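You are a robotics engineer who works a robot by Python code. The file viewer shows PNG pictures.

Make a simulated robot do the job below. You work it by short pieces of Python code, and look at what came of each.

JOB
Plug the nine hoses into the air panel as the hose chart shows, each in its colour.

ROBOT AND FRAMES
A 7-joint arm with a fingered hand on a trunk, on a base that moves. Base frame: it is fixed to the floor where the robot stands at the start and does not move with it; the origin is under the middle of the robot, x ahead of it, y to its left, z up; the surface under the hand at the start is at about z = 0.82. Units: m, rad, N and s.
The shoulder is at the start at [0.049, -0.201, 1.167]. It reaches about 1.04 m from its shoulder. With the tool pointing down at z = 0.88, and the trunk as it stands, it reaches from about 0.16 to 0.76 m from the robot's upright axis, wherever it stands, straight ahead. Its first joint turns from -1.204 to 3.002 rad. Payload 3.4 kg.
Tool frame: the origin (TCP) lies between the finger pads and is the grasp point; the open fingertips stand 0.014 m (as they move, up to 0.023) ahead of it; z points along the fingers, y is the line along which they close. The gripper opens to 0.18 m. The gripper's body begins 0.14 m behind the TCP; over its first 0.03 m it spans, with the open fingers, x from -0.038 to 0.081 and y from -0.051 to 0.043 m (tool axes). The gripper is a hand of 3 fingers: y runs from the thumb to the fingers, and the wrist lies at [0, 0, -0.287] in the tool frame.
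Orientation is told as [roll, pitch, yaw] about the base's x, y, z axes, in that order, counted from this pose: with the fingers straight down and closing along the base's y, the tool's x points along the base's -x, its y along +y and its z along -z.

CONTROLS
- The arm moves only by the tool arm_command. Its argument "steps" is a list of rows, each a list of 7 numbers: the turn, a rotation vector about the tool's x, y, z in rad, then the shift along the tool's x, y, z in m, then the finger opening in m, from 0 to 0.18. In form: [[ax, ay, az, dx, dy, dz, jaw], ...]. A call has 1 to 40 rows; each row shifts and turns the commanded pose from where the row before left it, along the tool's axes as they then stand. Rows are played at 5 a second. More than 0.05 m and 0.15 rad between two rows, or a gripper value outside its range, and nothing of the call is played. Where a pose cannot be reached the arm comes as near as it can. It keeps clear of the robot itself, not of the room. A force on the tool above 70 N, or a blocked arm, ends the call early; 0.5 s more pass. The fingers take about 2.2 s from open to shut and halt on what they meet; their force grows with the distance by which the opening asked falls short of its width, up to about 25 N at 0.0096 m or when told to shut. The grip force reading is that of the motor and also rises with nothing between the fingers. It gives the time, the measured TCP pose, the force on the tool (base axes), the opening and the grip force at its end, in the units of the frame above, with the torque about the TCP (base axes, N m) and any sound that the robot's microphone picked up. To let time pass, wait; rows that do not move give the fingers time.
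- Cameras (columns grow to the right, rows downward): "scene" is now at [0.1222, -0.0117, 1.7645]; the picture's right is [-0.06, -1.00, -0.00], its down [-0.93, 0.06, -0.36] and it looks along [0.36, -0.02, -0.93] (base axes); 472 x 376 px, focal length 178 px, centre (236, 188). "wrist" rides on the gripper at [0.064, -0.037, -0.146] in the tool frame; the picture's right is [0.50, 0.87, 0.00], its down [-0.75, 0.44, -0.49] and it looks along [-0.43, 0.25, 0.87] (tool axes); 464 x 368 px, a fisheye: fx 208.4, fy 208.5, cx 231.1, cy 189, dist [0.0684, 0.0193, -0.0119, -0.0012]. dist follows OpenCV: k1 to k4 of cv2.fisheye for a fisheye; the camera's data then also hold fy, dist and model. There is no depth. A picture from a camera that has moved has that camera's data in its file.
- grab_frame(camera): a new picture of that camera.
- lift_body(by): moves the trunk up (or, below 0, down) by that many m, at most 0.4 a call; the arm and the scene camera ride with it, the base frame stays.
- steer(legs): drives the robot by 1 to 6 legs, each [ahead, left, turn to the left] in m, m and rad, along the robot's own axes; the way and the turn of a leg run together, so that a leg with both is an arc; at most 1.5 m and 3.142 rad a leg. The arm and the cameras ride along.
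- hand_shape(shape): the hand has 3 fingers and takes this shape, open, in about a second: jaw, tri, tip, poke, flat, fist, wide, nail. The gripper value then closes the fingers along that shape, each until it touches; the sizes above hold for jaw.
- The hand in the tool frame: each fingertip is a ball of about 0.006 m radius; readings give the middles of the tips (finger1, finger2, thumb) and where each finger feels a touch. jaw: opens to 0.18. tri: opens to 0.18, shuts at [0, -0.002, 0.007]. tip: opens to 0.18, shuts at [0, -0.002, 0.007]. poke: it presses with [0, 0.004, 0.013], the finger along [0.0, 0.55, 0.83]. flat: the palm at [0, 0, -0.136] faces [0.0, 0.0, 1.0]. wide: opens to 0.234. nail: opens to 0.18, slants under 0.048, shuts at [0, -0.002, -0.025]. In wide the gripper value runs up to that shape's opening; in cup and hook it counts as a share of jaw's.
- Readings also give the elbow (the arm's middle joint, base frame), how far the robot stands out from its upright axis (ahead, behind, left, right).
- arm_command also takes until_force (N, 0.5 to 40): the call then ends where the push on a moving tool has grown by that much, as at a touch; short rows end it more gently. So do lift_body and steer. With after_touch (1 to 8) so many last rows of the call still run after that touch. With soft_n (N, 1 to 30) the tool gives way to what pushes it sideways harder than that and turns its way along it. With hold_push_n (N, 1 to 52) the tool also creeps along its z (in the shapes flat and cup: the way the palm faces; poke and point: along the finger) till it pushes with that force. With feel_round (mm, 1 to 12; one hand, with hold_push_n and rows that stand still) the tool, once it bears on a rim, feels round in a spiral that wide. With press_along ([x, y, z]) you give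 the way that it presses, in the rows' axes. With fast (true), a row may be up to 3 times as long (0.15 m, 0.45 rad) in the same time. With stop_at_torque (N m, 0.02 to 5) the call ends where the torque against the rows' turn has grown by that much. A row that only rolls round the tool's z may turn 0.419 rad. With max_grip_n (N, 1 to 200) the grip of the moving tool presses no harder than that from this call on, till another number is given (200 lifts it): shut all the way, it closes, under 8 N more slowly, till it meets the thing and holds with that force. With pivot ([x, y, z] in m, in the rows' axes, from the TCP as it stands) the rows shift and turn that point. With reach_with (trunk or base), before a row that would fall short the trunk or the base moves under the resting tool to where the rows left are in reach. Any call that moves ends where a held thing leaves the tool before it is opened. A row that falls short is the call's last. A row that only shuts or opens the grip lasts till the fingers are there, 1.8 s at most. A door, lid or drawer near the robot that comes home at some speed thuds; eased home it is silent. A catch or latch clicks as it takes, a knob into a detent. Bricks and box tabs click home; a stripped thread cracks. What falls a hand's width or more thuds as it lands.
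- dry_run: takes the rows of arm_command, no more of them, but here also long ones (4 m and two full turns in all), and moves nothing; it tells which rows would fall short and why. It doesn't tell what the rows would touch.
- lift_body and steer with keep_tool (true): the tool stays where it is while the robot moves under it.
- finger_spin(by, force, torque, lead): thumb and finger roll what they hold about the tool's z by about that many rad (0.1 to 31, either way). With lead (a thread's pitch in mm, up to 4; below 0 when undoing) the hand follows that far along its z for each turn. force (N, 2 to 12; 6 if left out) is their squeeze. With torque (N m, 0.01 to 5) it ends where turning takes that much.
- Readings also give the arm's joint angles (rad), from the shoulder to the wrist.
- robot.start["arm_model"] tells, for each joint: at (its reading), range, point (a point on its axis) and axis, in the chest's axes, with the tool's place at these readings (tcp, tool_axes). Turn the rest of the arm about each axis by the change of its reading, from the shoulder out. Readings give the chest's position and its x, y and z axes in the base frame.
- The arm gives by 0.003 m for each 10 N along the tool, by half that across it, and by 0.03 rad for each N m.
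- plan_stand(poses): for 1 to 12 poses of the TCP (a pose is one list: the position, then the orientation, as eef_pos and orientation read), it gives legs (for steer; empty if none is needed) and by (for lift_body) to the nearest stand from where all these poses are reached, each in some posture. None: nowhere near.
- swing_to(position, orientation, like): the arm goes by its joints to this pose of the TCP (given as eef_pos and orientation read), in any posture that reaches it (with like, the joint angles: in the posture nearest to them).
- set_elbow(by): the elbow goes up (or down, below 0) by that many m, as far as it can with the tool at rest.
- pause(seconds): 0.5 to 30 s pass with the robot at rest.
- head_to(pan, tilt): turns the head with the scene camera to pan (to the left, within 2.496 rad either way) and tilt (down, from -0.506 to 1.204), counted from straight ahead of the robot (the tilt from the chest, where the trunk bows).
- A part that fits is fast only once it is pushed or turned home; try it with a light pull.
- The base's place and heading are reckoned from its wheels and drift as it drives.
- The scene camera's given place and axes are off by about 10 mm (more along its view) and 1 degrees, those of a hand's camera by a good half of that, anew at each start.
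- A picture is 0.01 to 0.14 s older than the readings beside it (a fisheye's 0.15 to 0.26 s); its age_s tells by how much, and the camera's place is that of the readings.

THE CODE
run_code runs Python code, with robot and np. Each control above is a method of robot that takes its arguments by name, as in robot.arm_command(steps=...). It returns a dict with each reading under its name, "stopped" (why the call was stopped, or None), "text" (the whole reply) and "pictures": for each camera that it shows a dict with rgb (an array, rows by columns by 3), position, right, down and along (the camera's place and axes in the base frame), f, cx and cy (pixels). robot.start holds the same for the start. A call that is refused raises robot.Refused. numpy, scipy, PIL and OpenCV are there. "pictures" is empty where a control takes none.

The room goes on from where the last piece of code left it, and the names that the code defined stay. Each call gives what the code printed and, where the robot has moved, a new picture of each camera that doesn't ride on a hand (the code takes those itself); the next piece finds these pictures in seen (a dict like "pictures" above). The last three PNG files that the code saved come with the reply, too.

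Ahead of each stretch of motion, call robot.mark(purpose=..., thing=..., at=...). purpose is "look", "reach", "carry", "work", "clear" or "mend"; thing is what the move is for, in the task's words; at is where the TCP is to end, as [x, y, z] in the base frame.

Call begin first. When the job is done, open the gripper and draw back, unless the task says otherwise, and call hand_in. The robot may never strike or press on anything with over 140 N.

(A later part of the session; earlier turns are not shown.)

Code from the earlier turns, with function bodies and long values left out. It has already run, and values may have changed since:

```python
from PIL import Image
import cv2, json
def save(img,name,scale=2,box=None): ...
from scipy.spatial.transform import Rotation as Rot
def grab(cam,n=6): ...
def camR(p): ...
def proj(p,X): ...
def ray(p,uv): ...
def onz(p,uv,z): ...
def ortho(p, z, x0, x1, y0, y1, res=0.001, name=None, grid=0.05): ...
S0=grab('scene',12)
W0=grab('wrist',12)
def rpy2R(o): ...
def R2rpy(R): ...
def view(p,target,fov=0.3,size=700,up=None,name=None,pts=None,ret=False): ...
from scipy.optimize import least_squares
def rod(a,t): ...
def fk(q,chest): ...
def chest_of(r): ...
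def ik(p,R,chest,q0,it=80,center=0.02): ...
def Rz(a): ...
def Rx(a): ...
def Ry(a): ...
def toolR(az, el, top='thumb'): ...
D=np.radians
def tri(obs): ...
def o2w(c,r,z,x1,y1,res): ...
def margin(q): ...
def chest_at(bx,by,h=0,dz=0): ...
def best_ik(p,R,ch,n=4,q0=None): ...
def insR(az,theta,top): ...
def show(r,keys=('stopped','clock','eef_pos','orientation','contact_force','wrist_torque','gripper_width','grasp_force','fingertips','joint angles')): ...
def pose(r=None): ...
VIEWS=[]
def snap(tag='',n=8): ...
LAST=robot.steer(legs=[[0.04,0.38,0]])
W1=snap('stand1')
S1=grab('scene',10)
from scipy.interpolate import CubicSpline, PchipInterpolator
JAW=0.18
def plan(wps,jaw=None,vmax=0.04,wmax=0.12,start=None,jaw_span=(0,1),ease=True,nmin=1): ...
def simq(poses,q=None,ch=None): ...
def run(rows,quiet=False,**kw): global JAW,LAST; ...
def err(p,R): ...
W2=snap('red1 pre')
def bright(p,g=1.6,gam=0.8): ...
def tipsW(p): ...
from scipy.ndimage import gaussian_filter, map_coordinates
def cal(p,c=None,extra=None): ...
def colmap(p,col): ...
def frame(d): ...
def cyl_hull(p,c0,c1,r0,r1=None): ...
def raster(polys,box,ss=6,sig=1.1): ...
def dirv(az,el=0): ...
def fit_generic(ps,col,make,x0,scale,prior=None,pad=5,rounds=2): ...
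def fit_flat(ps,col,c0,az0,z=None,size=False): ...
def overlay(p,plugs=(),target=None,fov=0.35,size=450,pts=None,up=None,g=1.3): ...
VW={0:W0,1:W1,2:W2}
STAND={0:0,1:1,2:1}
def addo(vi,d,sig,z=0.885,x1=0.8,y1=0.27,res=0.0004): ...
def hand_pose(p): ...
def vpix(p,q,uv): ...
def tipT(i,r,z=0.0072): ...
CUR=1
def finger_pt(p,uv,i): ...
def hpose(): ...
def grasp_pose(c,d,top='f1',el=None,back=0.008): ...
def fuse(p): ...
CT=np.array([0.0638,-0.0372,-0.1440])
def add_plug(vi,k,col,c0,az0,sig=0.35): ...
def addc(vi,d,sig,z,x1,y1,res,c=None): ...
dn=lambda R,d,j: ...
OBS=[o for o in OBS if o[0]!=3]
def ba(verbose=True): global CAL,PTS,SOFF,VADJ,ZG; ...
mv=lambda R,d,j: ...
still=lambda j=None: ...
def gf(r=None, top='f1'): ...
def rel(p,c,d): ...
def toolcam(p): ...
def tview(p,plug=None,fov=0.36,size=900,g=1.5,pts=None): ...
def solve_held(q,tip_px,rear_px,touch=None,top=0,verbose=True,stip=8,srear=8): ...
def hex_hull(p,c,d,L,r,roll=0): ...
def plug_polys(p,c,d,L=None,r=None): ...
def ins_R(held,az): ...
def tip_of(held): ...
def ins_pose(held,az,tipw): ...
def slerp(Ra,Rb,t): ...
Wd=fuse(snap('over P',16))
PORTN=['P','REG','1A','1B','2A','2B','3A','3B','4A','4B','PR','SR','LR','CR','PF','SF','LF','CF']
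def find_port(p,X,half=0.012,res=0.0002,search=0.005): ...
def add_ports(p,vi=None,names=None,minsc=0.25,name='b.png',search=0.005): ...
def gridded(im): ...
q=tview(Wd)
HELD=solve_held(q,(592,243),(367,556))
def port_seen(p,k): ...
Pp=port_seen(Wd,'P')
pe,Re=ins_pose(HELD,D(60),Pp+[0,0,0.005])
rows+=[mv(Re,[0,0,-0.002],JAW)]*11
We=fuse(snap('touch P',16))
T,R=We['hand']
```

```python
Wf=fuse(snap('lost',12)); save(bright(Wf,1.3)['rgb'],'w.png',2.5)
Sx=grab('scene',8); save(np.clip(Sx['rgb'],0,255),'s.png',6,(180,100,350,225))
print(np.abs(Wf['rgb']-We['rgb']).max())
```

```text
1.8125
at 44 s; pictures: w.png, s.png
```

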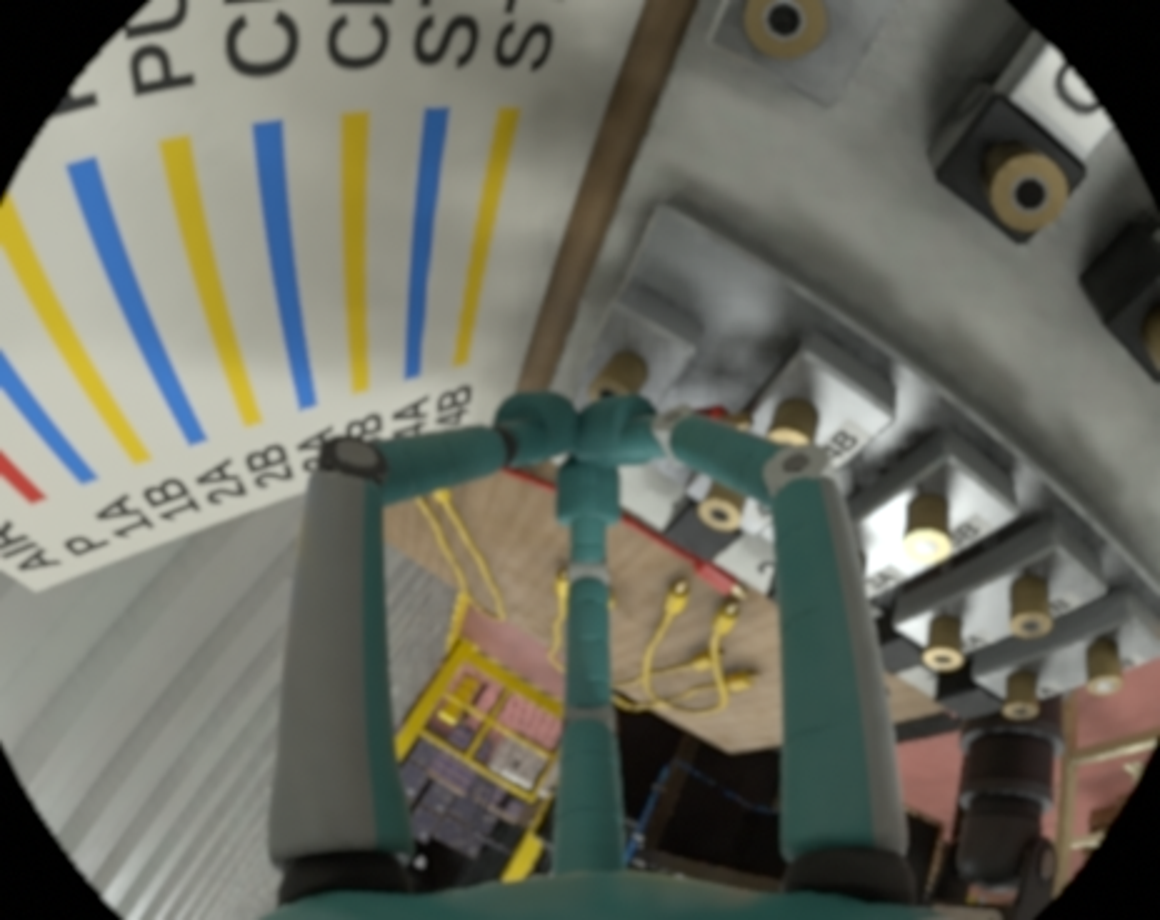

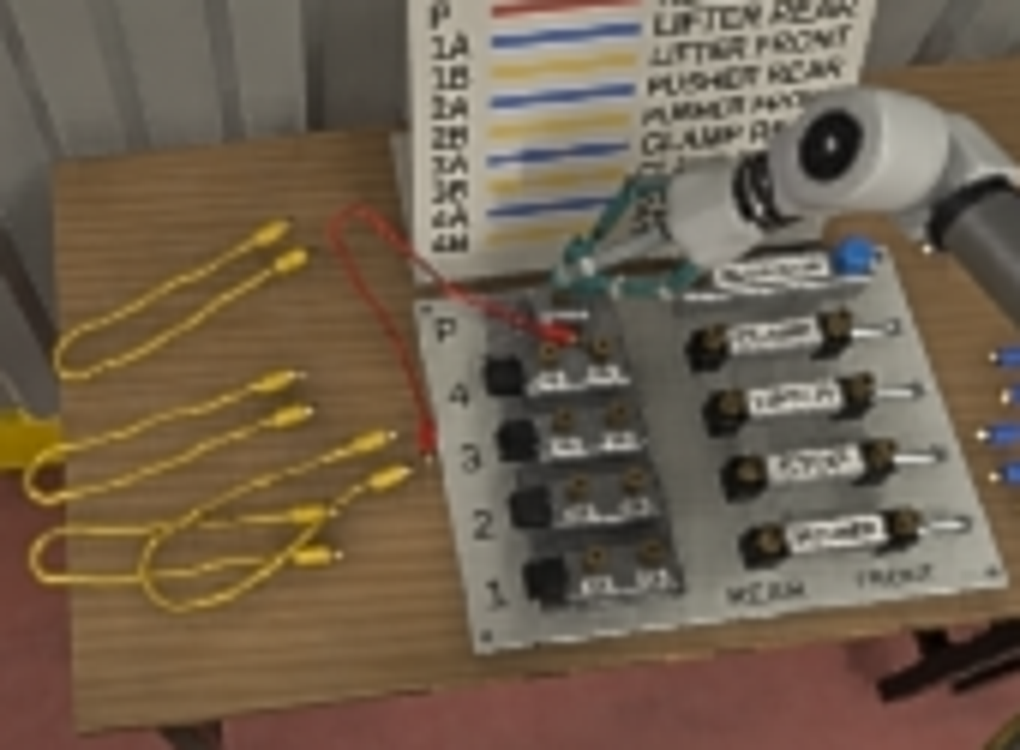

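```python
T,R=Wf['hand']
Rn=toolR(D(-112),D(50),'f1'); pn=np.array([0.675,0.125,0.875])+Rn@(CT*0.55)
wps=[(T+[0,0.005,0.05],slerp(R,Rn,0.15)),(pn,Rn)]
rows,poses=plan(wps,jaw=0.05,start=(T,R),vmax=0.03,wmax=0.12)
qs=simq(poses); print(len(rows),pn,qs[-1][0].round(2),max(e for q,e in qs),robot.dry_run(steps=rows)['text'].split('\n')[0])
```

```text
14 [0.72098198 0.14467362 0.94862857] [ 1.82  0.09 -2.04  0.5  -1.64  1.96  0.13] 5.487781288367564e-16 every row is in reach
at 44 s; pictures: scene
```

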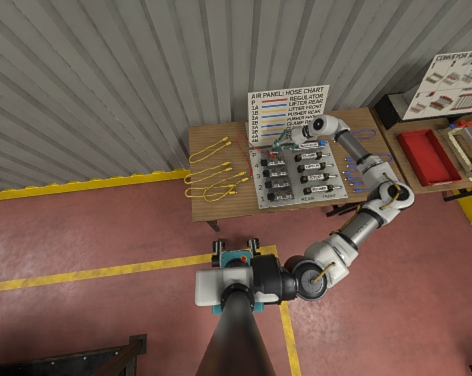

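```python
Rn=toolR(D(-112),D(72),'f1'); pn=np.array([0.675,0.135,0.875])+Rn@(CT*0.6)+[-0.03,0.02,0]
wps=[(T+[0,0.005,0.045],slerp(R,Rn,0.15)),(pn,Rn)]
rows,poses=plan(wps,jaw=0.05,start=(T,R),vmax=0.03,wmax=0.12)
robot.mark(purpose='mend',thing='red hose, fallen plug',at=[float(v) for v in pn])
run(rows+[still(0.05),still(0.05)])
Wg=fuse(snap('look red',12)); save(bright(Wg,1.3)['rgb'],'w.png',2.5)
ortho(bright(cal(Wg),1.3),0.865,0.52,0.82,0.02,0.34,0.0003,'a.png');
Sx=grab('scene',8); save(np.clip(Sx['rgb'],0,255),'s.png',6,(180,100,350,225))
```

```text
clock: 46.8
eef_pos: [0.6833, 0.1471, 0.9648]
orientation: [0.157, 0.273, 1.732]
contact_force: [-0.6, -0.3, -0.3]
mean force: [-0.13, -0.43, -0.17]
wrist_torque: [0.0, 0.01, 0.0]
gripper_width: 0.0495
grasp_force: 0.0
fingertips: [[0.0274, 0.0162, 0.0082], [-0.027, 0.016, 0.0084], [0.0, -0.0307, 0.0067]]
joint angles: [2.047, 0.457, -2.098, 1.1, -1.306, 1.677, 0.382]
joints allow a turn about the tool's z of: [2.618, -3.316]
at 47 s; pictures: scene, w.png, a.png, s.png
```

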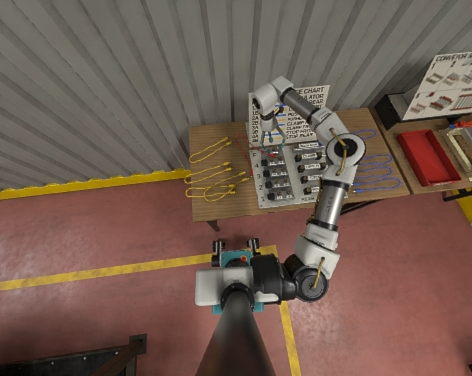

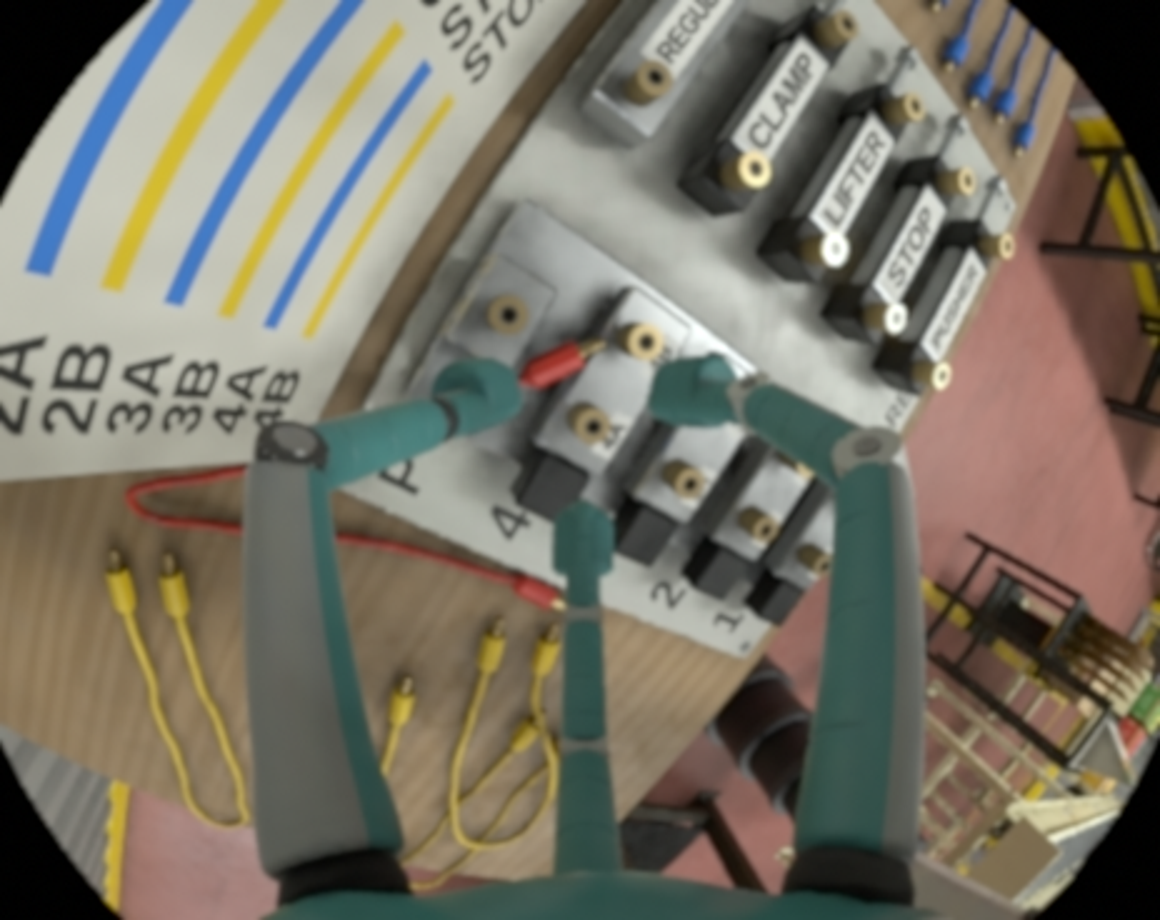

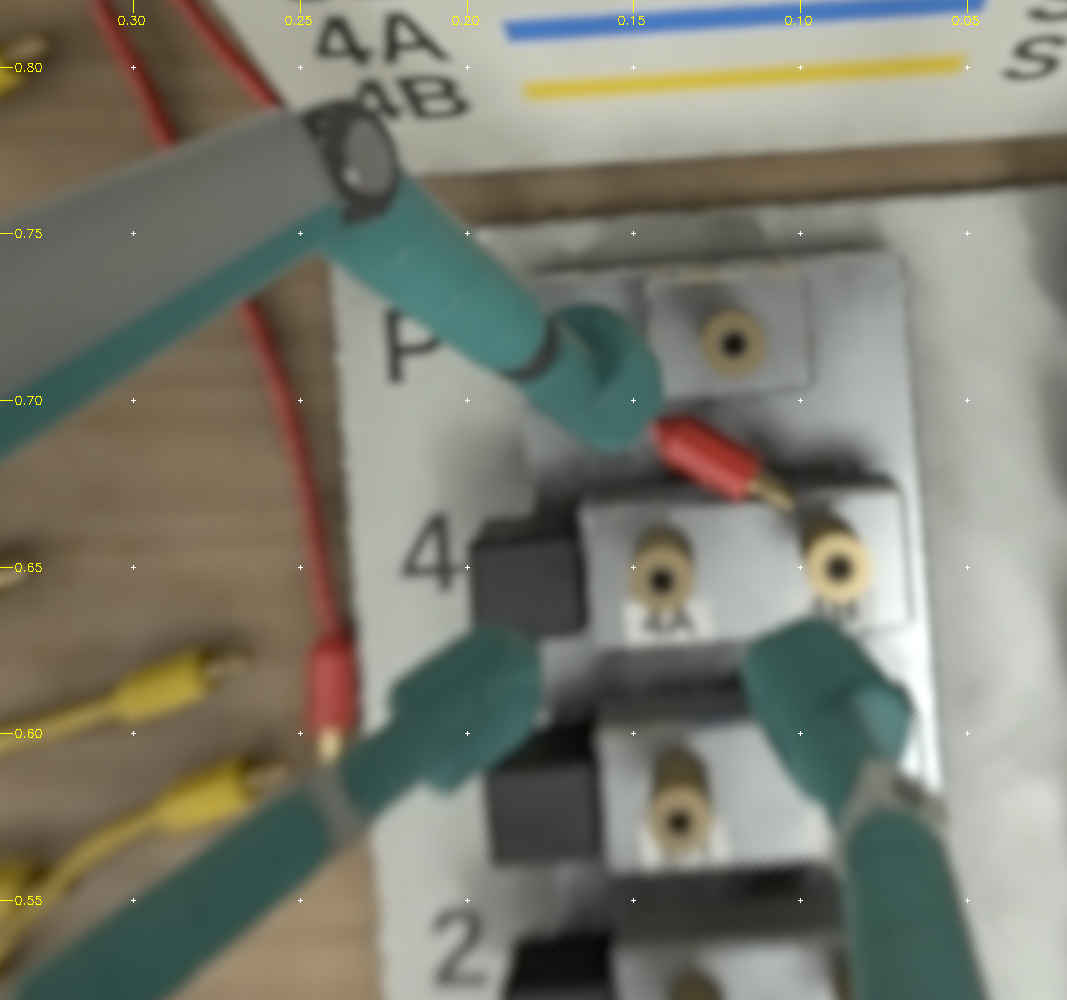

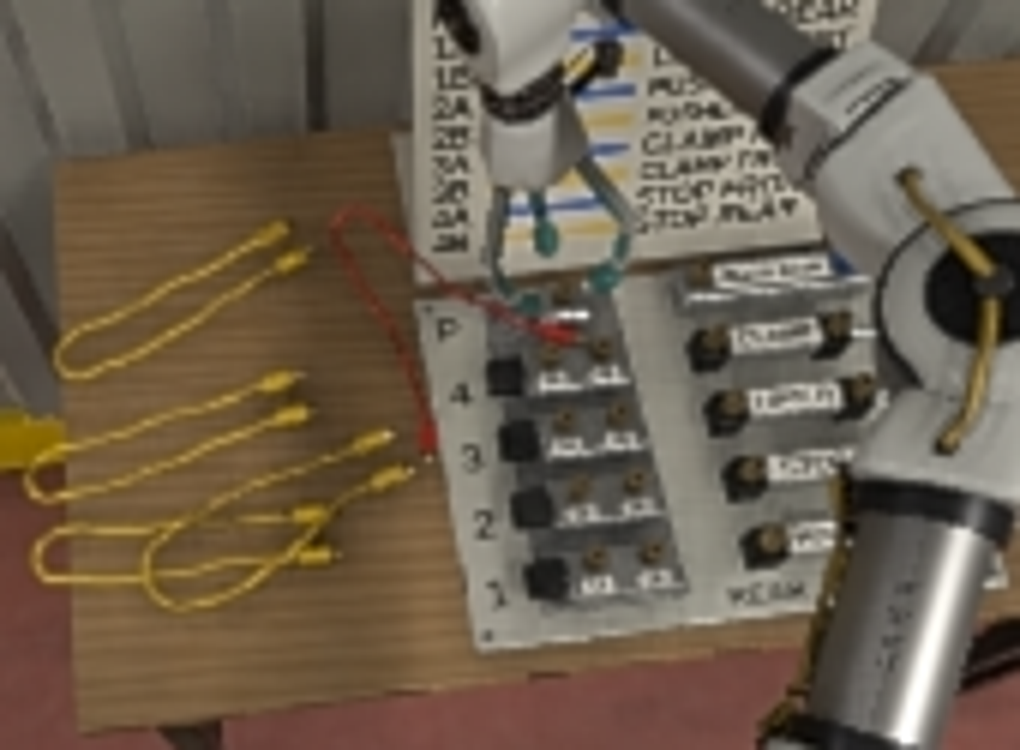

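```python
add_ports(Wg,name='b.png')
# scene camera calibration from ports and plugs (6x crop at 180,100)
sp={'4A':(549,356),'4B':(600,351),'3A':(563,419),'3B':(619,413),'2A':(578,486),'2B':(636,481),'1A':(596,556),'1B':(654,551),'CR':(713,337),'LR':(731,404),'SR':(752,469),'PR':(770,540),'sNL':(486,636),'sFL':(426,309),'yb':(372,441),'yc':(387,479),'ya':(291,416),'yd':(277,384)}
uvs={k:(np.array(v)+0.5)/6-0.5+[180,100] for k,v in sp.items()}
def rs(c): return np.r_[np.concatenate([proj(cal(Sx,c),PTS[k])-uvs[k] for k in sp])/0.3,c[:3]/[0.008,0.008,0.015],c[3:]/0.017]
s=least_squares(rs,np.zeros(6),x_scale=0.01); SCAL=s.x; print((SCAL*1000).round(1),np.abs(s.fun[:-6]).mean()*0.3)
scam=lambda p: cal(p,SCAL)
def dense(P,n=200):
    P=np.array(P,float); s=np.r_[0,np.cumsum(np.linalg.norm(np.diff(P,axis=0),axis=1))]; return CubicSpline(s,P)(np.linspace(0,s[-1],n))
def match(pA,ptsA,pB,curveB):
    C=dense(curveB); out=[]
    for uv in ptsA:
        o=np.asarray(pA['position']); d=ray(pA,uv); ts=np.linspace(0.05,1.4,1400); X=o+ts[:,None]*d; U=proj(pB,X)
        dd=np.linalg.norm(U[:,None]-C[None],axis=2).min(1); i=dd.argmin(); out.append((X[i].round(3).tolist(),round(float(dd[i]),1)))
    return out
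# hose while it was held over P
sc_d=np.array([(535,250),(500,222),(440,203),(380,190),(360,205),(365,240),(385,300),(400,360),(405,405)])/5+[170,90]-0.4
print('held leg'); [print(o) for o in match(cal(Wd),np.array([(548,473),(515,497),(480,515),(440,531),(400,540),(378,532)])/2.5-0.3,scam(Sx),sc_d[:4])]
print('free leg'); [print(o) for o in match(cal(Wd),np.array([(470,479),(545,496),(620,518),(690,548),(710,560)])/2.5-0.3,scam(Sx),sc_d[4:])]
sc_n=np.array([(560,333),(490,310),(440,285),(400,245),(362,212),(338,220),(345,260),(385,315),(415,370),(428,435)])/6+[180,100]-0.4
print('now'); [print(o) for o in match(cal(Wg),np.array([(555,367),(245,472),(190,480),(132,497),(180,520),(240,527),(340,538),(430,556),(540,592)])/2.5-0.3,scam(Sx),sc_n)];
```

```text
P [ 0.9 -0.1] 1.49 | REG [1.8 0.6] 1.33 | 1A [-0.1 -0.9] 0.4 | 2A [ 1.1 -0.2] 0.68 | 3A [ 1.2 -0.1] 1.02 | 4A [ 0.8 -0. ] 1.28 | 4B [1.  0.3] 1.28 | CR [1.7 0.5] 0.97 | PF [2.4 0.4] 0.27 | SF [2.3 0.6] 0.41 | LF [2.1 0.7] 0.56 | 
[-16.3   2.6  -0.6 -10.   12.5 -18.8] 0.2341351056545354
held leg
([0.72, 0.117, 0.959], 0.8)
([0.724, 0.126, 0.969], 0.1)
([0.73, 0.136, 0.976], 0.0)
([0.739, 0.151, 0.983], 0.1)
([0.752, 0.174, 0.985], 0.1)
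([0.764, 0.193, 0.98], 0.1)
free leg
([0.762, 0.284, 0.872], 0.1)
([0.713, 0.27, 0.857], 0.1)
([0.663, 0.26, 0.842], 0.1)
([0.608, 0.257, 0.83], 0.1)
([0.593, 0.25, 0.834], 2.5)
now
([0.683, 0.128, 0.87], 0.1)
([0.789, 0.264, 0.854], 0.0)
([0.813, 0.281, 0.862], 0.0)
([0.841, 0.314, 0.854], 0.0)
([0.804, 0.29, 0.886], 0.1)
([0.781, 0.314, 0.824], 0.0)
([0.731, 0.249, 0.898], 0.1)
([0.695, 0.226, 0.918], 0.1)
([0.658, 0.204, 0.951], 0.2)
at 47 s; pictures: b.png
```

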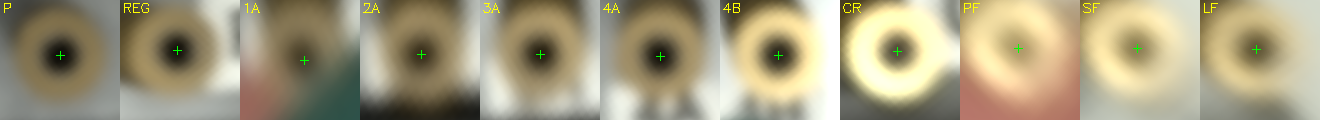

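```python
BL,BR,PINL=0.029,0.008,0.013
def fit3d(ps,col,c0,az0,el0=0,zprior=None,elprior=None):
    def pr(x):
        r=[0.0]
        if zprior: r.append((x[2]-zprior[0])/zprior[1])
        if elprior: r.append((x[4]-elprior[0])/elprior[1])
        return np.array(r)*0.5
    x,c=fit_generic(ps,col,lambda x:(x[:3],dirv(x[3],x[4]),BL,BR),[*c0,az0,el0],[1e-3,1e-3,1e-3,0.05,0.05],prior=pr)
    print('plug',x[:3].round(4),'az %.1f el %.1f'%tuple(np.degrees(x[3:])),round(c,2)); return x[:3],dirv(x[3],x[4])
R1=fit3d([cal(Wg),scam(Sx),cal(Wf)],'r',[0.683,0.128,0.868],D(-120),0,elprior=(0,0.3))
Image.fromarray(np.hstack([overlay(p,[R1],fov=f,size=450) for p,f in((cal(Wg),0.35),(cal(Wf),0.5),(scam(Sx),0.12))])).save('a.png')
qn=np.array(LAST['joint angles'])
for b,dz in [((0.036,0.375),0),((0.11,0.375),0),((0.11,0.45),0),((0.11,0.45),0.1)]:
    ch=chest_at(*b,0,dz)
    for nm,p,az,el in [('R1 hose',[0.697,0.155,0.87],-127,55),('R1 hose',[0.697,0.155,0.87],-127,45),('R2',[0.61,0.27,0.84],180,45),('R2',[0.61,0.27,0.84],180,35),('y4',[0.83,0.41,0.84],-62,40)]:
        m,q=best_ik(p,toolR(D(az),D(el),'f1'),ch,n=3,q0=qn); print(b,dz,nm,az,el,round(m,2),None if q is None else q.round(2))
```

```text
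plug [0.6836 0.128  0.8675] az -116.2 el 4.3 8.33
(0.036, 0.375) 0 R1 hose -127 55 0.1 [ 1.72  0.12 -2.05  0.46 -1.49  1.9   0.38]
(0.036, 0.375) 0 R1 hose -127 45 -1 None
(0.036, 0.375) 0 R2 180 45 -1 None
(0.036, 0.375) 0 R2 180 35 -1 None
(0.036, 0.375) 0 y4 -62 40 -1 None
(0.11, 0.375) 0 R1 hose -127 55 0.17 [ 1.83  0.33 -2.11  1.01 -1.37  1.84  0.69]
(0.11, 0.375) 0 R1 hose -127 45 0.04 [ 1.77  0.2  -2.16  0.81 -1.41  1.97  0.61]
(0.11, 0.375) 0 R2 180 45 0.12 [ 1.64  0.34 -2.03  0.91 -0.91  1.88  1.55]
(0.11, 0.375) 0 R2 180 35 -1 None
(0.11, 0.375) 0 y4 -62 40 0.02 [ 1.6  -0.39 -1.93  0.44 -2.11  1.68 -0.16]
(0.11, 0.45) 0 R1 hose -127 55 0.17 [ 1.83  0.48 -2.07  1.05 -1.47  1.84  0.61]
(0.11, 0.45) 0 R1 hose -127 45 0.07 [ 1.79  0.34 -2.16  0.88 -1.48  1.94  0.55]
(0.11, 0.45) 0 R2 180 45 0.1 [ 1.66  0.47 -2.05  0.94 -0.97  1.91  1.46]
(0.11, 0.45) 0 R2 180 35 -1 None
(0.11, 0.45) 0 y4 -62 40 0.26 [ 1.68 -0.14 -1.97  0.81 -2.07  1.7  -0.04]
(0.11, 0.45) 0.1 R1 hose -127 55 0.27 [ 1.65  0.44 -2.03  0.95 -1.56  1.74  0.62]
(0.11, 0.45) 0.1 R1 hose -127 45 0.15 [ 1.6   0.29 -2.09  0.74 -1.59  1.86  0.54]
(0.11, 0.45) 0.1 R2 180 45 0.15 [ 1.46  0.4  -1.97  0.76 -1.1   1.85  1.37]
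(0.11, 0.45) 0.1 R2 180 35 -1 None
(0.11, 0.45) 0.1 y4 -62 40 0.18 [ 1.49 -0.22 -2.    0.6  -2.15  1.58 -0.04]
at 47 s; pictures: a.png
```

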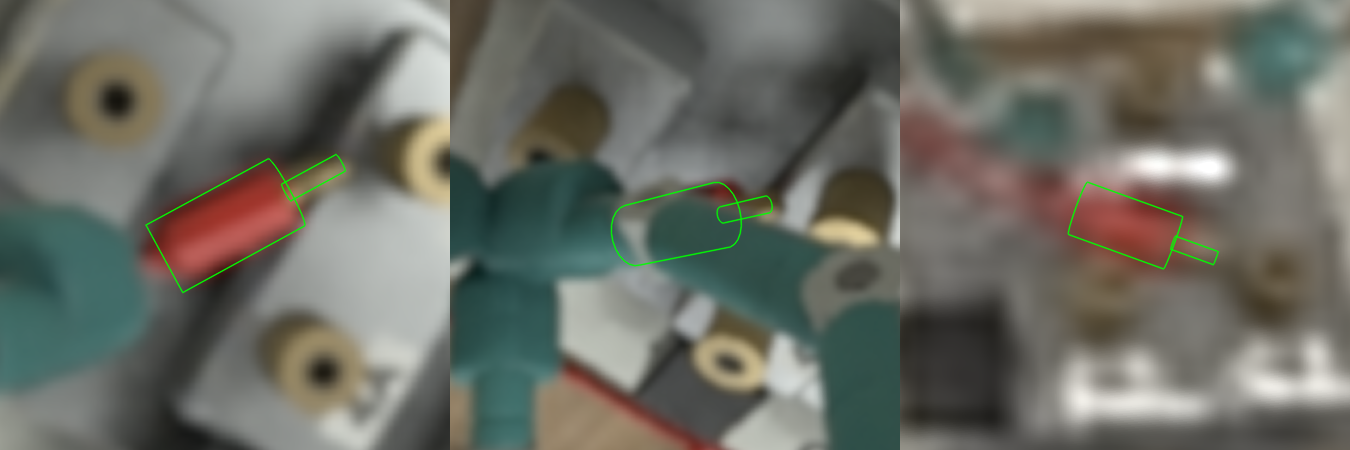

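```python
def ncc_height(pa,pb,X,half=0.012,zs=np.arange(0.825,0.89,0.001)):
    g=np.arange(-half,half,0.0005); Y,Xx=np.meshgrid(g,g); out=[]
    for z in zs:
        P=np.stack([X[0]+Xx,X[1]+Y,np.full_like(Xx,z)],-1); v=[]
        for p in (pa,pb):
            uv=proj(cal(p),P).astype(np.float32); a=cv2.remap(np.asarray(p['rgb'],np.float32).mean(-1),uv[...,0],uv[...,1],cv2.INTER_LINEAR); v.append((a-a.mean())/(a.std()+1e-6))
        out.append((v[0]*v[1]).mean())
    i=int(np.argmax(out)); return round(float(zs[i]),4),round(float(out[i]),2)
print('4B label',ncc_height(Wd,Wg,[0.640,0.090],0.008),ncc_height(Wf,W1,[0.640,0.090],0.008),ncc_height(W1,W2,[0.568,0.135],0.010),ncc_height(W1,W0,[0.504,0.08],0.010))
print('cyl label',ncc_height(W0,W1,[0.53,-0.085],0.012))
ims=[ortho(bright(cal(p),1.3),0.863,0.60,0.77,0.04,0.22,0.0004,grid=0.02) for p in (Wd,Wf,Wg)]
Image.fromarray(np.hstack(ims)).save('a.png')
ims=[ortho(bright(cal(p),1.3),0.84,0.60,0.77,0.04,0.22,0.0004,grid=0.02) for p in (Wd,Wf,Wg)]
Image.fromarray(np.hstack(ims)).save('b.png')
```

```text
4B label (0.89, 0.64) (0.89, 0.64) (0.861, 0.91) (0.884, 0.9)
cyl label (0.864, 0.82)
at 47 s; pictures: a.png, b.png
```

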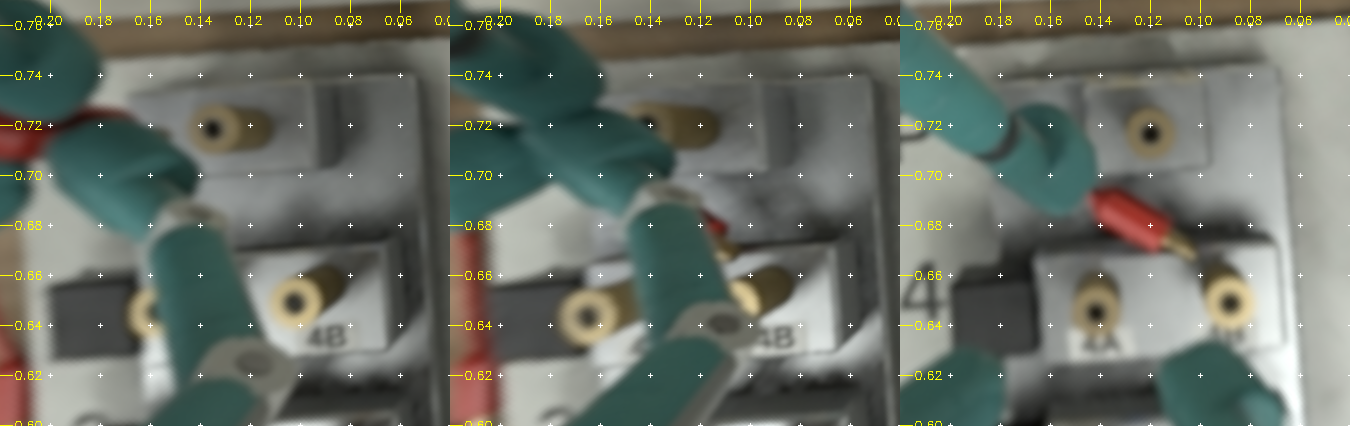

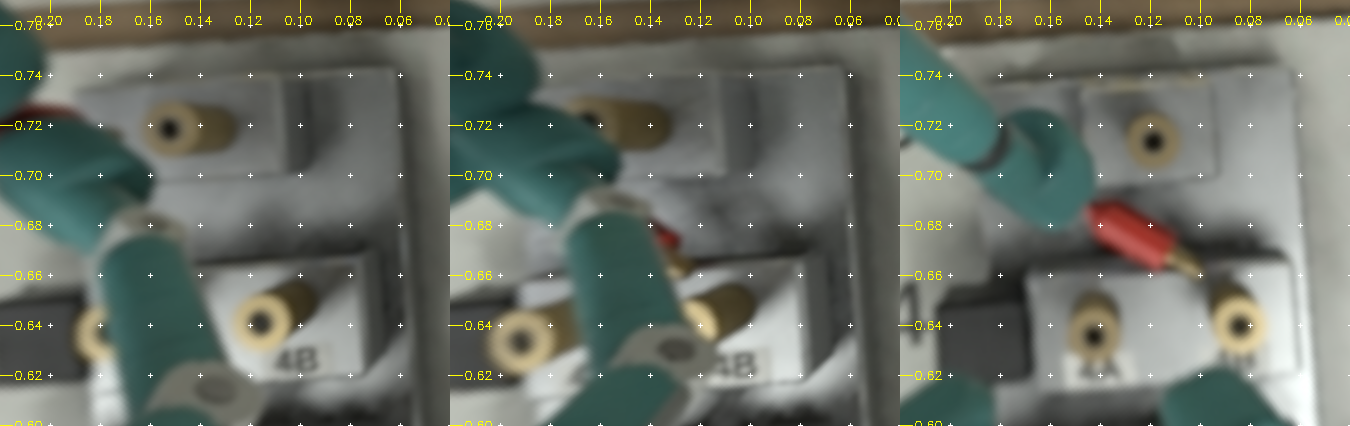

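```python
save(np.clip(Sx['rgb']*1.5,0,255),'a.png',9,(180,195,300,275))
for uv in [(218,241),(215,230),(253,239)]: print(uv,onz(scam(Sx),uv,0.03).round(3))
print(LAST['stands out'],LAST['robot x, y, heading'])
```

```text
(218, 241) [0.281 0.516 0.03 ]
(215, 230) [0.383 0.543 0.03 ]
(253, 239) [0.282 0.187 0.03 ]
[0.757, 0.268, 0.252, 0.436] [0.0363, 0.3746, 0.0]
at 47 s; pictures: a.png
```

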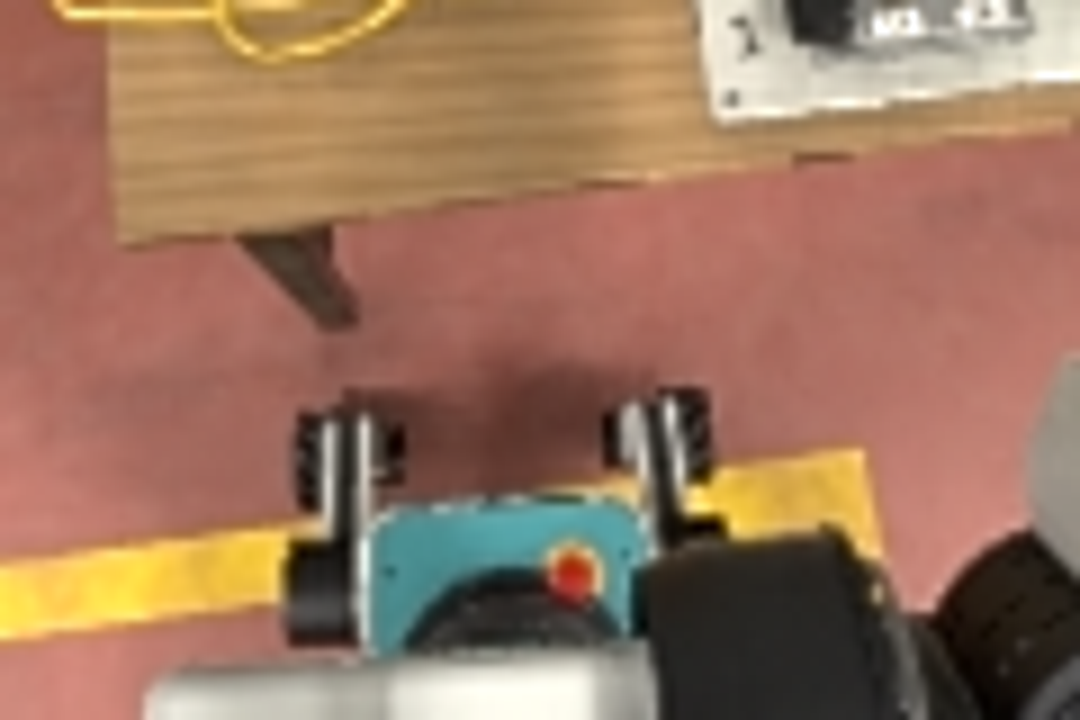

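```python
robot.mark(purpose='mend',thing='red hose, fallen plug',at=[0.742,0.212,0.965])
LAST=robot.steer(legs=[[0.058,0.065,0]]); print(LAST['text'])
Wh=fuse(snap('stand2',12)); save(bright(Wh,1.3)['rgb'],'w.png',2.5)
CUR=2; add_ports(Wh,search=0.007)
ba()
ortho(bright(cal(Wh),1.3),0.865,0.52,0.92,0.02,0.38,0.0004,'a.png');
```

```text
clock: 48.6
eef_pos: [0.7407, 0.2127, 0.9642]
orientation: [0.157, 0.273, 1.733]
contact_force: [0.1, 0.0, -0.2]
wrist_torque: [0.01, 0.0, 0.01]
gripper_width: 0.0497
grasp_force: 0.1
shape: jaw
fingertips: [[0.0274, 0.0162, 0.0082], [-0.027, 0.016, 0.0084], [0.0, -0.0307, 0.0067]]
joint angles: [2.047, 0.456, -2.098, 1.1, -1.306, 1.676, 0.382]
elbow: [0.4773, 0.0934, 1.291]
trunk travel left (down, up): [-0.278, 0.265]
robot x, y, heading: [0.0969, 0.442, -0.001]
stands out: [0.757, 0.288, 0.27, 0.435]
chest position: [0.1276, 0.4348, 1.171]
chest axes: [[0.9952, -0.0013, -0.0973], [0.0016, 1.0, 0.0033], [0.0973, -0.0034, 0.9952]]
head pan, tilt: [-0.065, 1.201]
P [0.6 2.6] 1.11 | REG [1.6 2.9] 0.93 | SR [2.1 3. ] 0.34 | LR [2. 3.] 0.48 | CR [1.5 2.9] 0.69 | LF [1.6 2.5] 0.35 | CF [1.1 2.9] 0.44 | 
view 0 None rms px 0.23 max 4A 0.58 adj [-0.  -0.   0.5  0.6 -0.   0.1]
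view 1 stand1 rms px 0.13 max 4B 0.46 adj [ 0.3 -1.3 -0.4 -1.1 -0.1  0.1]
view 2 red1 pre rms px 0.19 max 3B 0.47 adj [-0.5 -0.2  0.9 -1.6 -0.6  2.2]
view 4 red1 down rms px 0.14 max r2 0.33 adj [0.3 0.3 0.  0.2 0.  0.8]
view 5 over P rms px 0.09 max 4B 0.18 adj [ 0.1  0.2 -0.3  0.  -0.4  0.1]
view 6 look red rms px 0.1 max 1A 0.37 adj [-0.5  0.   0.  -0.4  0.1 -1. ]
view 7 stand2 rms px 0.07 max P 0.14 adj [ 0.  -0.  -0.1  0.3  0.  -0.1]
 tip [ 0.62 -0.16]
 tip [-0.15  0.37]
CAL mm/mrad [ -2.2   0.6 -12.    3.    2.6  -5.2] +- [0.7 0.7 1.2 2.1 2.3 2.7]
stands {0: array([ 0.7,  0.3, -4.5]), 1: array([-0.5, -2.6, -0.5]), 2: array([0., 0., 0.])}
{'P': 0.8819, 'REG': 0.8823, 'c': 0.8826, 'p': 0.8273, 's': 0.827, 'v': 0.8817} [0.9 1.  0.9 0.7 1.  0.8]
{'1A': (0.4491, 0.1288), '1B': (0.4528, 0.0793), '2A': (0.5168, 0.134), '2B': (0.5206, 0.0841), '3A': (0.5845, 0.1388), '3B': (0.588, 0.0889), '4A': (0.6525, 0.1437), '4B': (0.656, 0.0938), 'CF': (0.6724, -0.1351), 'CR': (0.6638, -0.0154), 'LF': (0.6047, -0.1399), 'LR': (0.5959, -0.0206), 'P': (0.7189, 0.1235), 'PF': (0.4693, -0.1496), 'PR': (0.4606, -0.0298), 'REG': (0.7324, -0.0125), 'SF': (0.5371, -0.1446), 'SR': (0.5284, -0.0252), 'r1': (0.4374, 0.3405), 'r2': (0.4005, 0.3243), 's2': (0.5032, 0.2149), 's3': (0.5714, 0.2198), 's4': (0.6396, 0.2241), 'sFL': (0.7377, 0.2477), 'sFR': (0.7723, -0.2141), 'sNL': (0.3974, 0.2234), 'ya': (0.6253, 0.3908), 'yb': (0.5936, 0.3153), 'yc': (0.5559, 0.3016), 'yd': (0.6634, 0.4022)}
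at 49 s; pictures: scene, w.png, b.png, a.png
```

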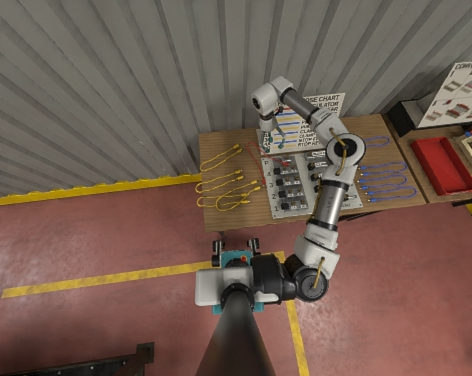

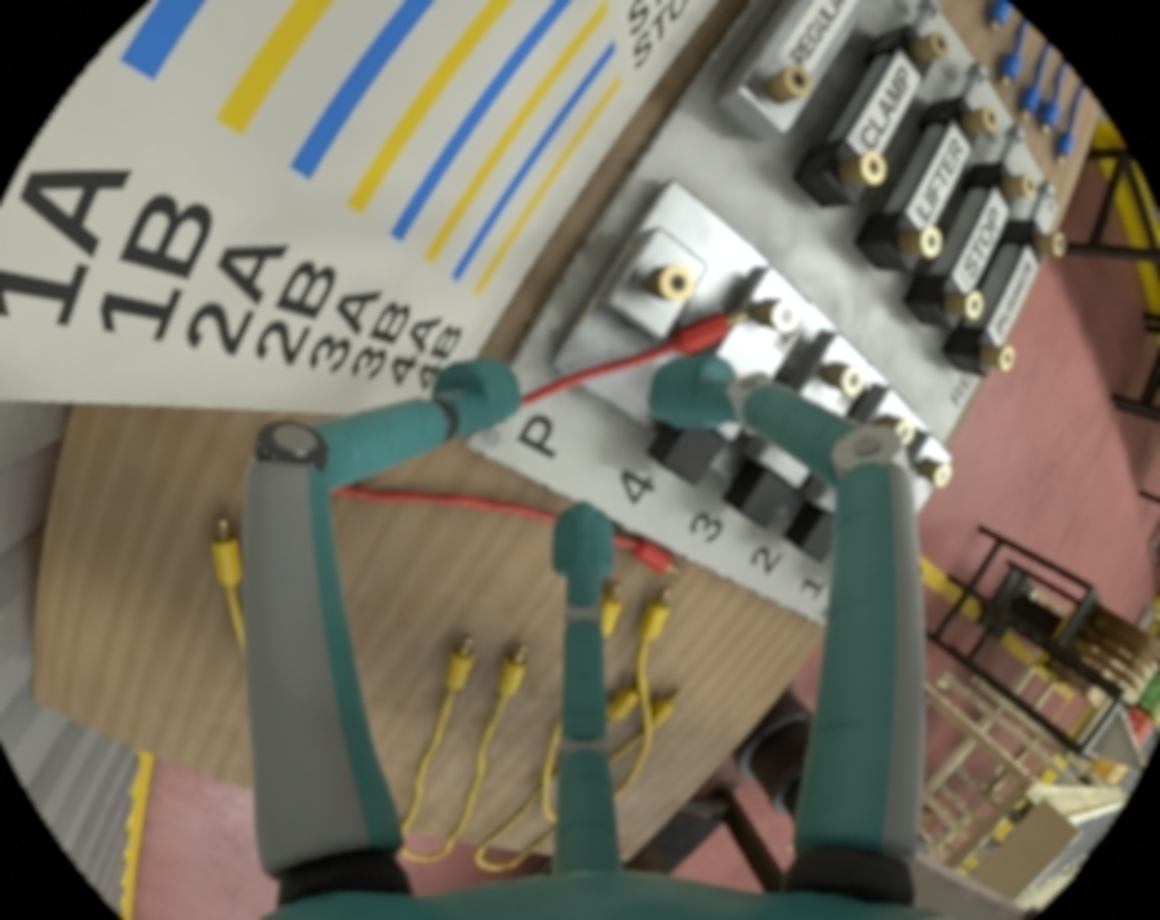

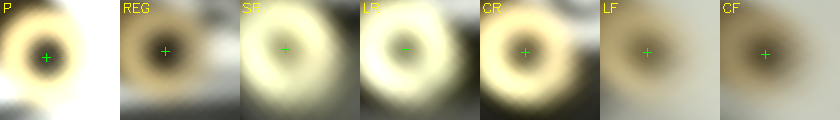

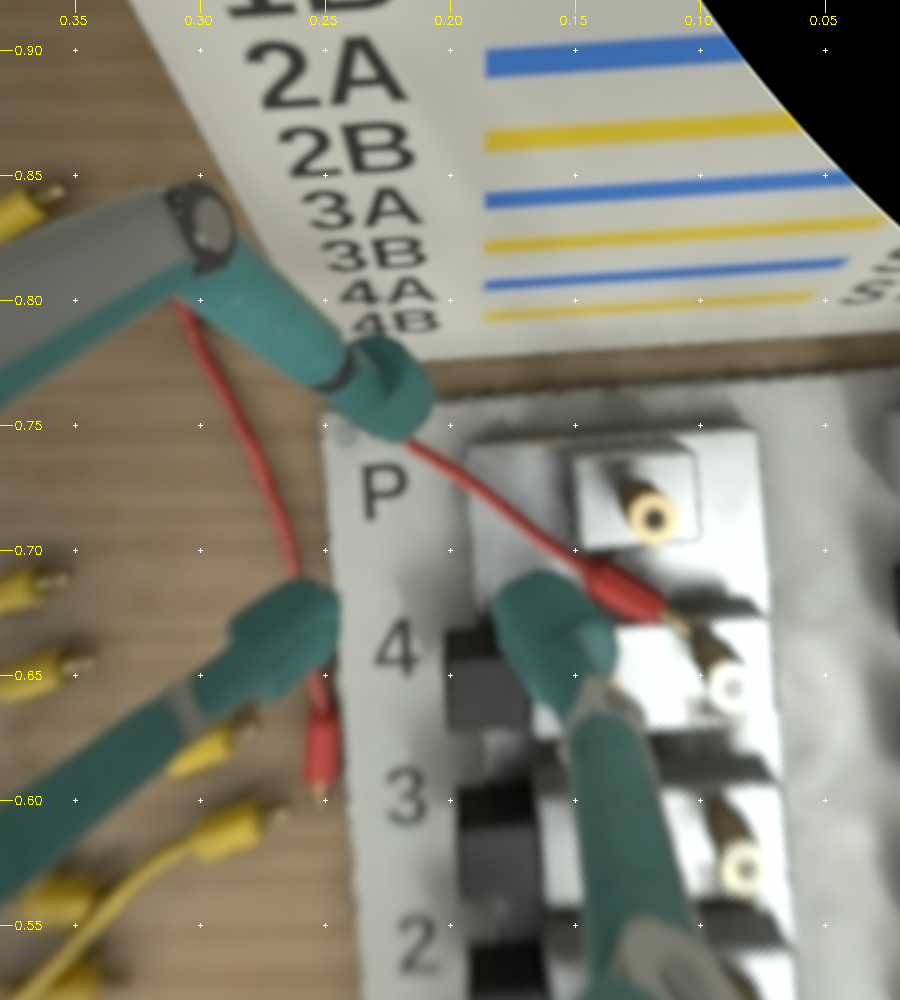

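```python
def cam(p,stand=None):
    q=scam(p) if p.get('model')!='fisheye' else cal(p)
    if stand is None: stand=p.get('stand',CUR)
    s=SOFF.get(stand,np.zeros(3)); Rm=Rz(s[2]).T; c=np.array([0.55,0,0])
    q['position']=Rm@(q['position']-c-np.r_[s[:2],0])+c
    for k in('right','down','along'): q[k]=Rm@q[k]
    return q
for p in VIEWS: p.setdefault('stand',1)
Sx['stand']=1; S1['stand']=1; S0['stand']=0; W0['stand']=0; Wh['stand']=2
def snap(tag='',n=12):
    p=grab('wrist',n); p['tool']=pose(); p['tag']=tag; p['stand']=CUR; p['tips']=np.array(LAST['fingertips']); p['touch']=LAST.get('touch'); VIEWS.append(p); return fuse(p)
def scene(n=8):
    p=grab('scene',n); p['stand']=CUR; return p
Sy=scene()
R1=fit3d([cam(Wg),cam(Wh)],'r',[0.684,0.1305,0.865],D(-118),0,elprior=(0,0.3))
def hose_depth(pa,pbs,col,Xs,zs):
    # for points Xs seen in pa, the height at which the other views show the colour best
    maps=[gaussian_filter(colmap(p,col)[0],0.5) for p in pbs]; out=[]
    for X in Xs:
        uv=proj(pa,X); P=np.array([onz(pa,uv,z) for z in zs]); sc=0
        for p,m in zip(pbs,maps):
            u=proj(p,P); sc=sc+map_coordinates(m,[u[:,1],u[:,0]],order=1)
        w=np.clip(sc-0.6*sc.max(),0,None); Xm=(P*w[:,None]).sum(0)/(w.sum()+1e-9); out.append(Xm); print(Xm.round(4),round(float(sc.max()),2))
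    return np.array(out)
Xs=[o2w(c,r,0.865,0.92,0.38,0.0004) for c,r in [(575,562),(545,541),(510,513),(470,482),(430,455)]]
H=hose_depth(cam(Wh),[cam(Sx),cam(Sy)],'r',Xs,np.arange(0.825,0.9,0.001))
```

```text
plug [0.6813 0.1299 0.8591] az -118.1 el 11.4 8.85
[0.6947 0.1498 0.8639] 0.76
[0.7021 0.1615 0.8614] 0.28
[0.7131 0.1756 0.8604] 0.28
[0.7247 0.1918 0.8572] 0.28
[0.7361 0.2083 0.8582] 0.29
at 49 s; pictures: none, as the robot has not moved
```

```python
G=np.array([0.7045,0.1655,0.858]); Rg=toolR(D(-125),D(47),'f1')
pre=G+[0,0,0.004]+Rg@(CT*0.25)
T,R=Wh['hand']
rows,poses=plan([(pre,Rg)],jaw=0.04,start=(T,R),vmax=0.02,wmax=0.1)
print(robot.dry_run(steps=rows)['text'])
```

```text
every row is in reach
fingertips at the last pose, as now bent (base frame): [[0.711, 0.147, 0.91], [0.708, 0.19, 0.878], [0.753, 0.16, 0.878]]
at 49 s; pictures: scene
```

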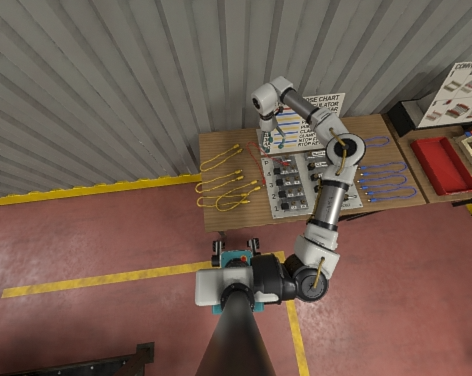

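```python
robot.mark(purpose='mend',thing='red hose, fallen plug',at=[float(v) for v in G])
run(rows+[still(0.04),still(0.04)])
Wi=snap('over hose'); save(bright(Wi,1.3)['rgb'],'w.png',2.5)
R1=fit3d([cam(Wg),cam(Wh),cam(Wi)],'r',R1[0],D(-118),D(8),elprior=(0,0.3))
H=hose_depth(cam(Wh),[cam(Wi)],'r',Xs,np.arange(0.835,0.88,0.0005))
Image.fromarray(overlay(cam(Wi),[R1],fov=0.6,size=800,pts=[(h,0.003) for h in H])).save('a.png')
```

```text
clock: 50.4
eef_pos: [0.7267, 0.1682, 0.8951]
orientation: [0.437, 0.628, 1.624]
contact_force: [0.1, 0.2, -0.3]
mean force: [0.18, -0.11, 0.1]
wrist_torque: [0.01, 0.01, -0.01]
gripper_width: 0.0389
grasp_force: 0.0
fingertips: [[0.0219, 0.0131, 0.007], [-0.0236, 0.0133, 0.0065], [-0.0002, -0.0263, 0.0068]]
joint angles: [1.819, 0.183, -2.276, 0.654, -1.367, 1.922, 0.398]
joints allow a turn about the tool's z of: [2.618, -3.316]
plug [0.6826 0.13   0.8641] az -118.5 el 11.0 24.27
[0.6907 0.1481 0.8548] 0.74
[0.697  0.1598 0.849 ] 0.79
[0.7064 0.1741 0.8422] 0.87
[0.7204 0.1915 0.8438] 0.98
[0.7319 0.2089 0.8429] 0.81
at 50 s; pictures: scene, w.png, a.png
```

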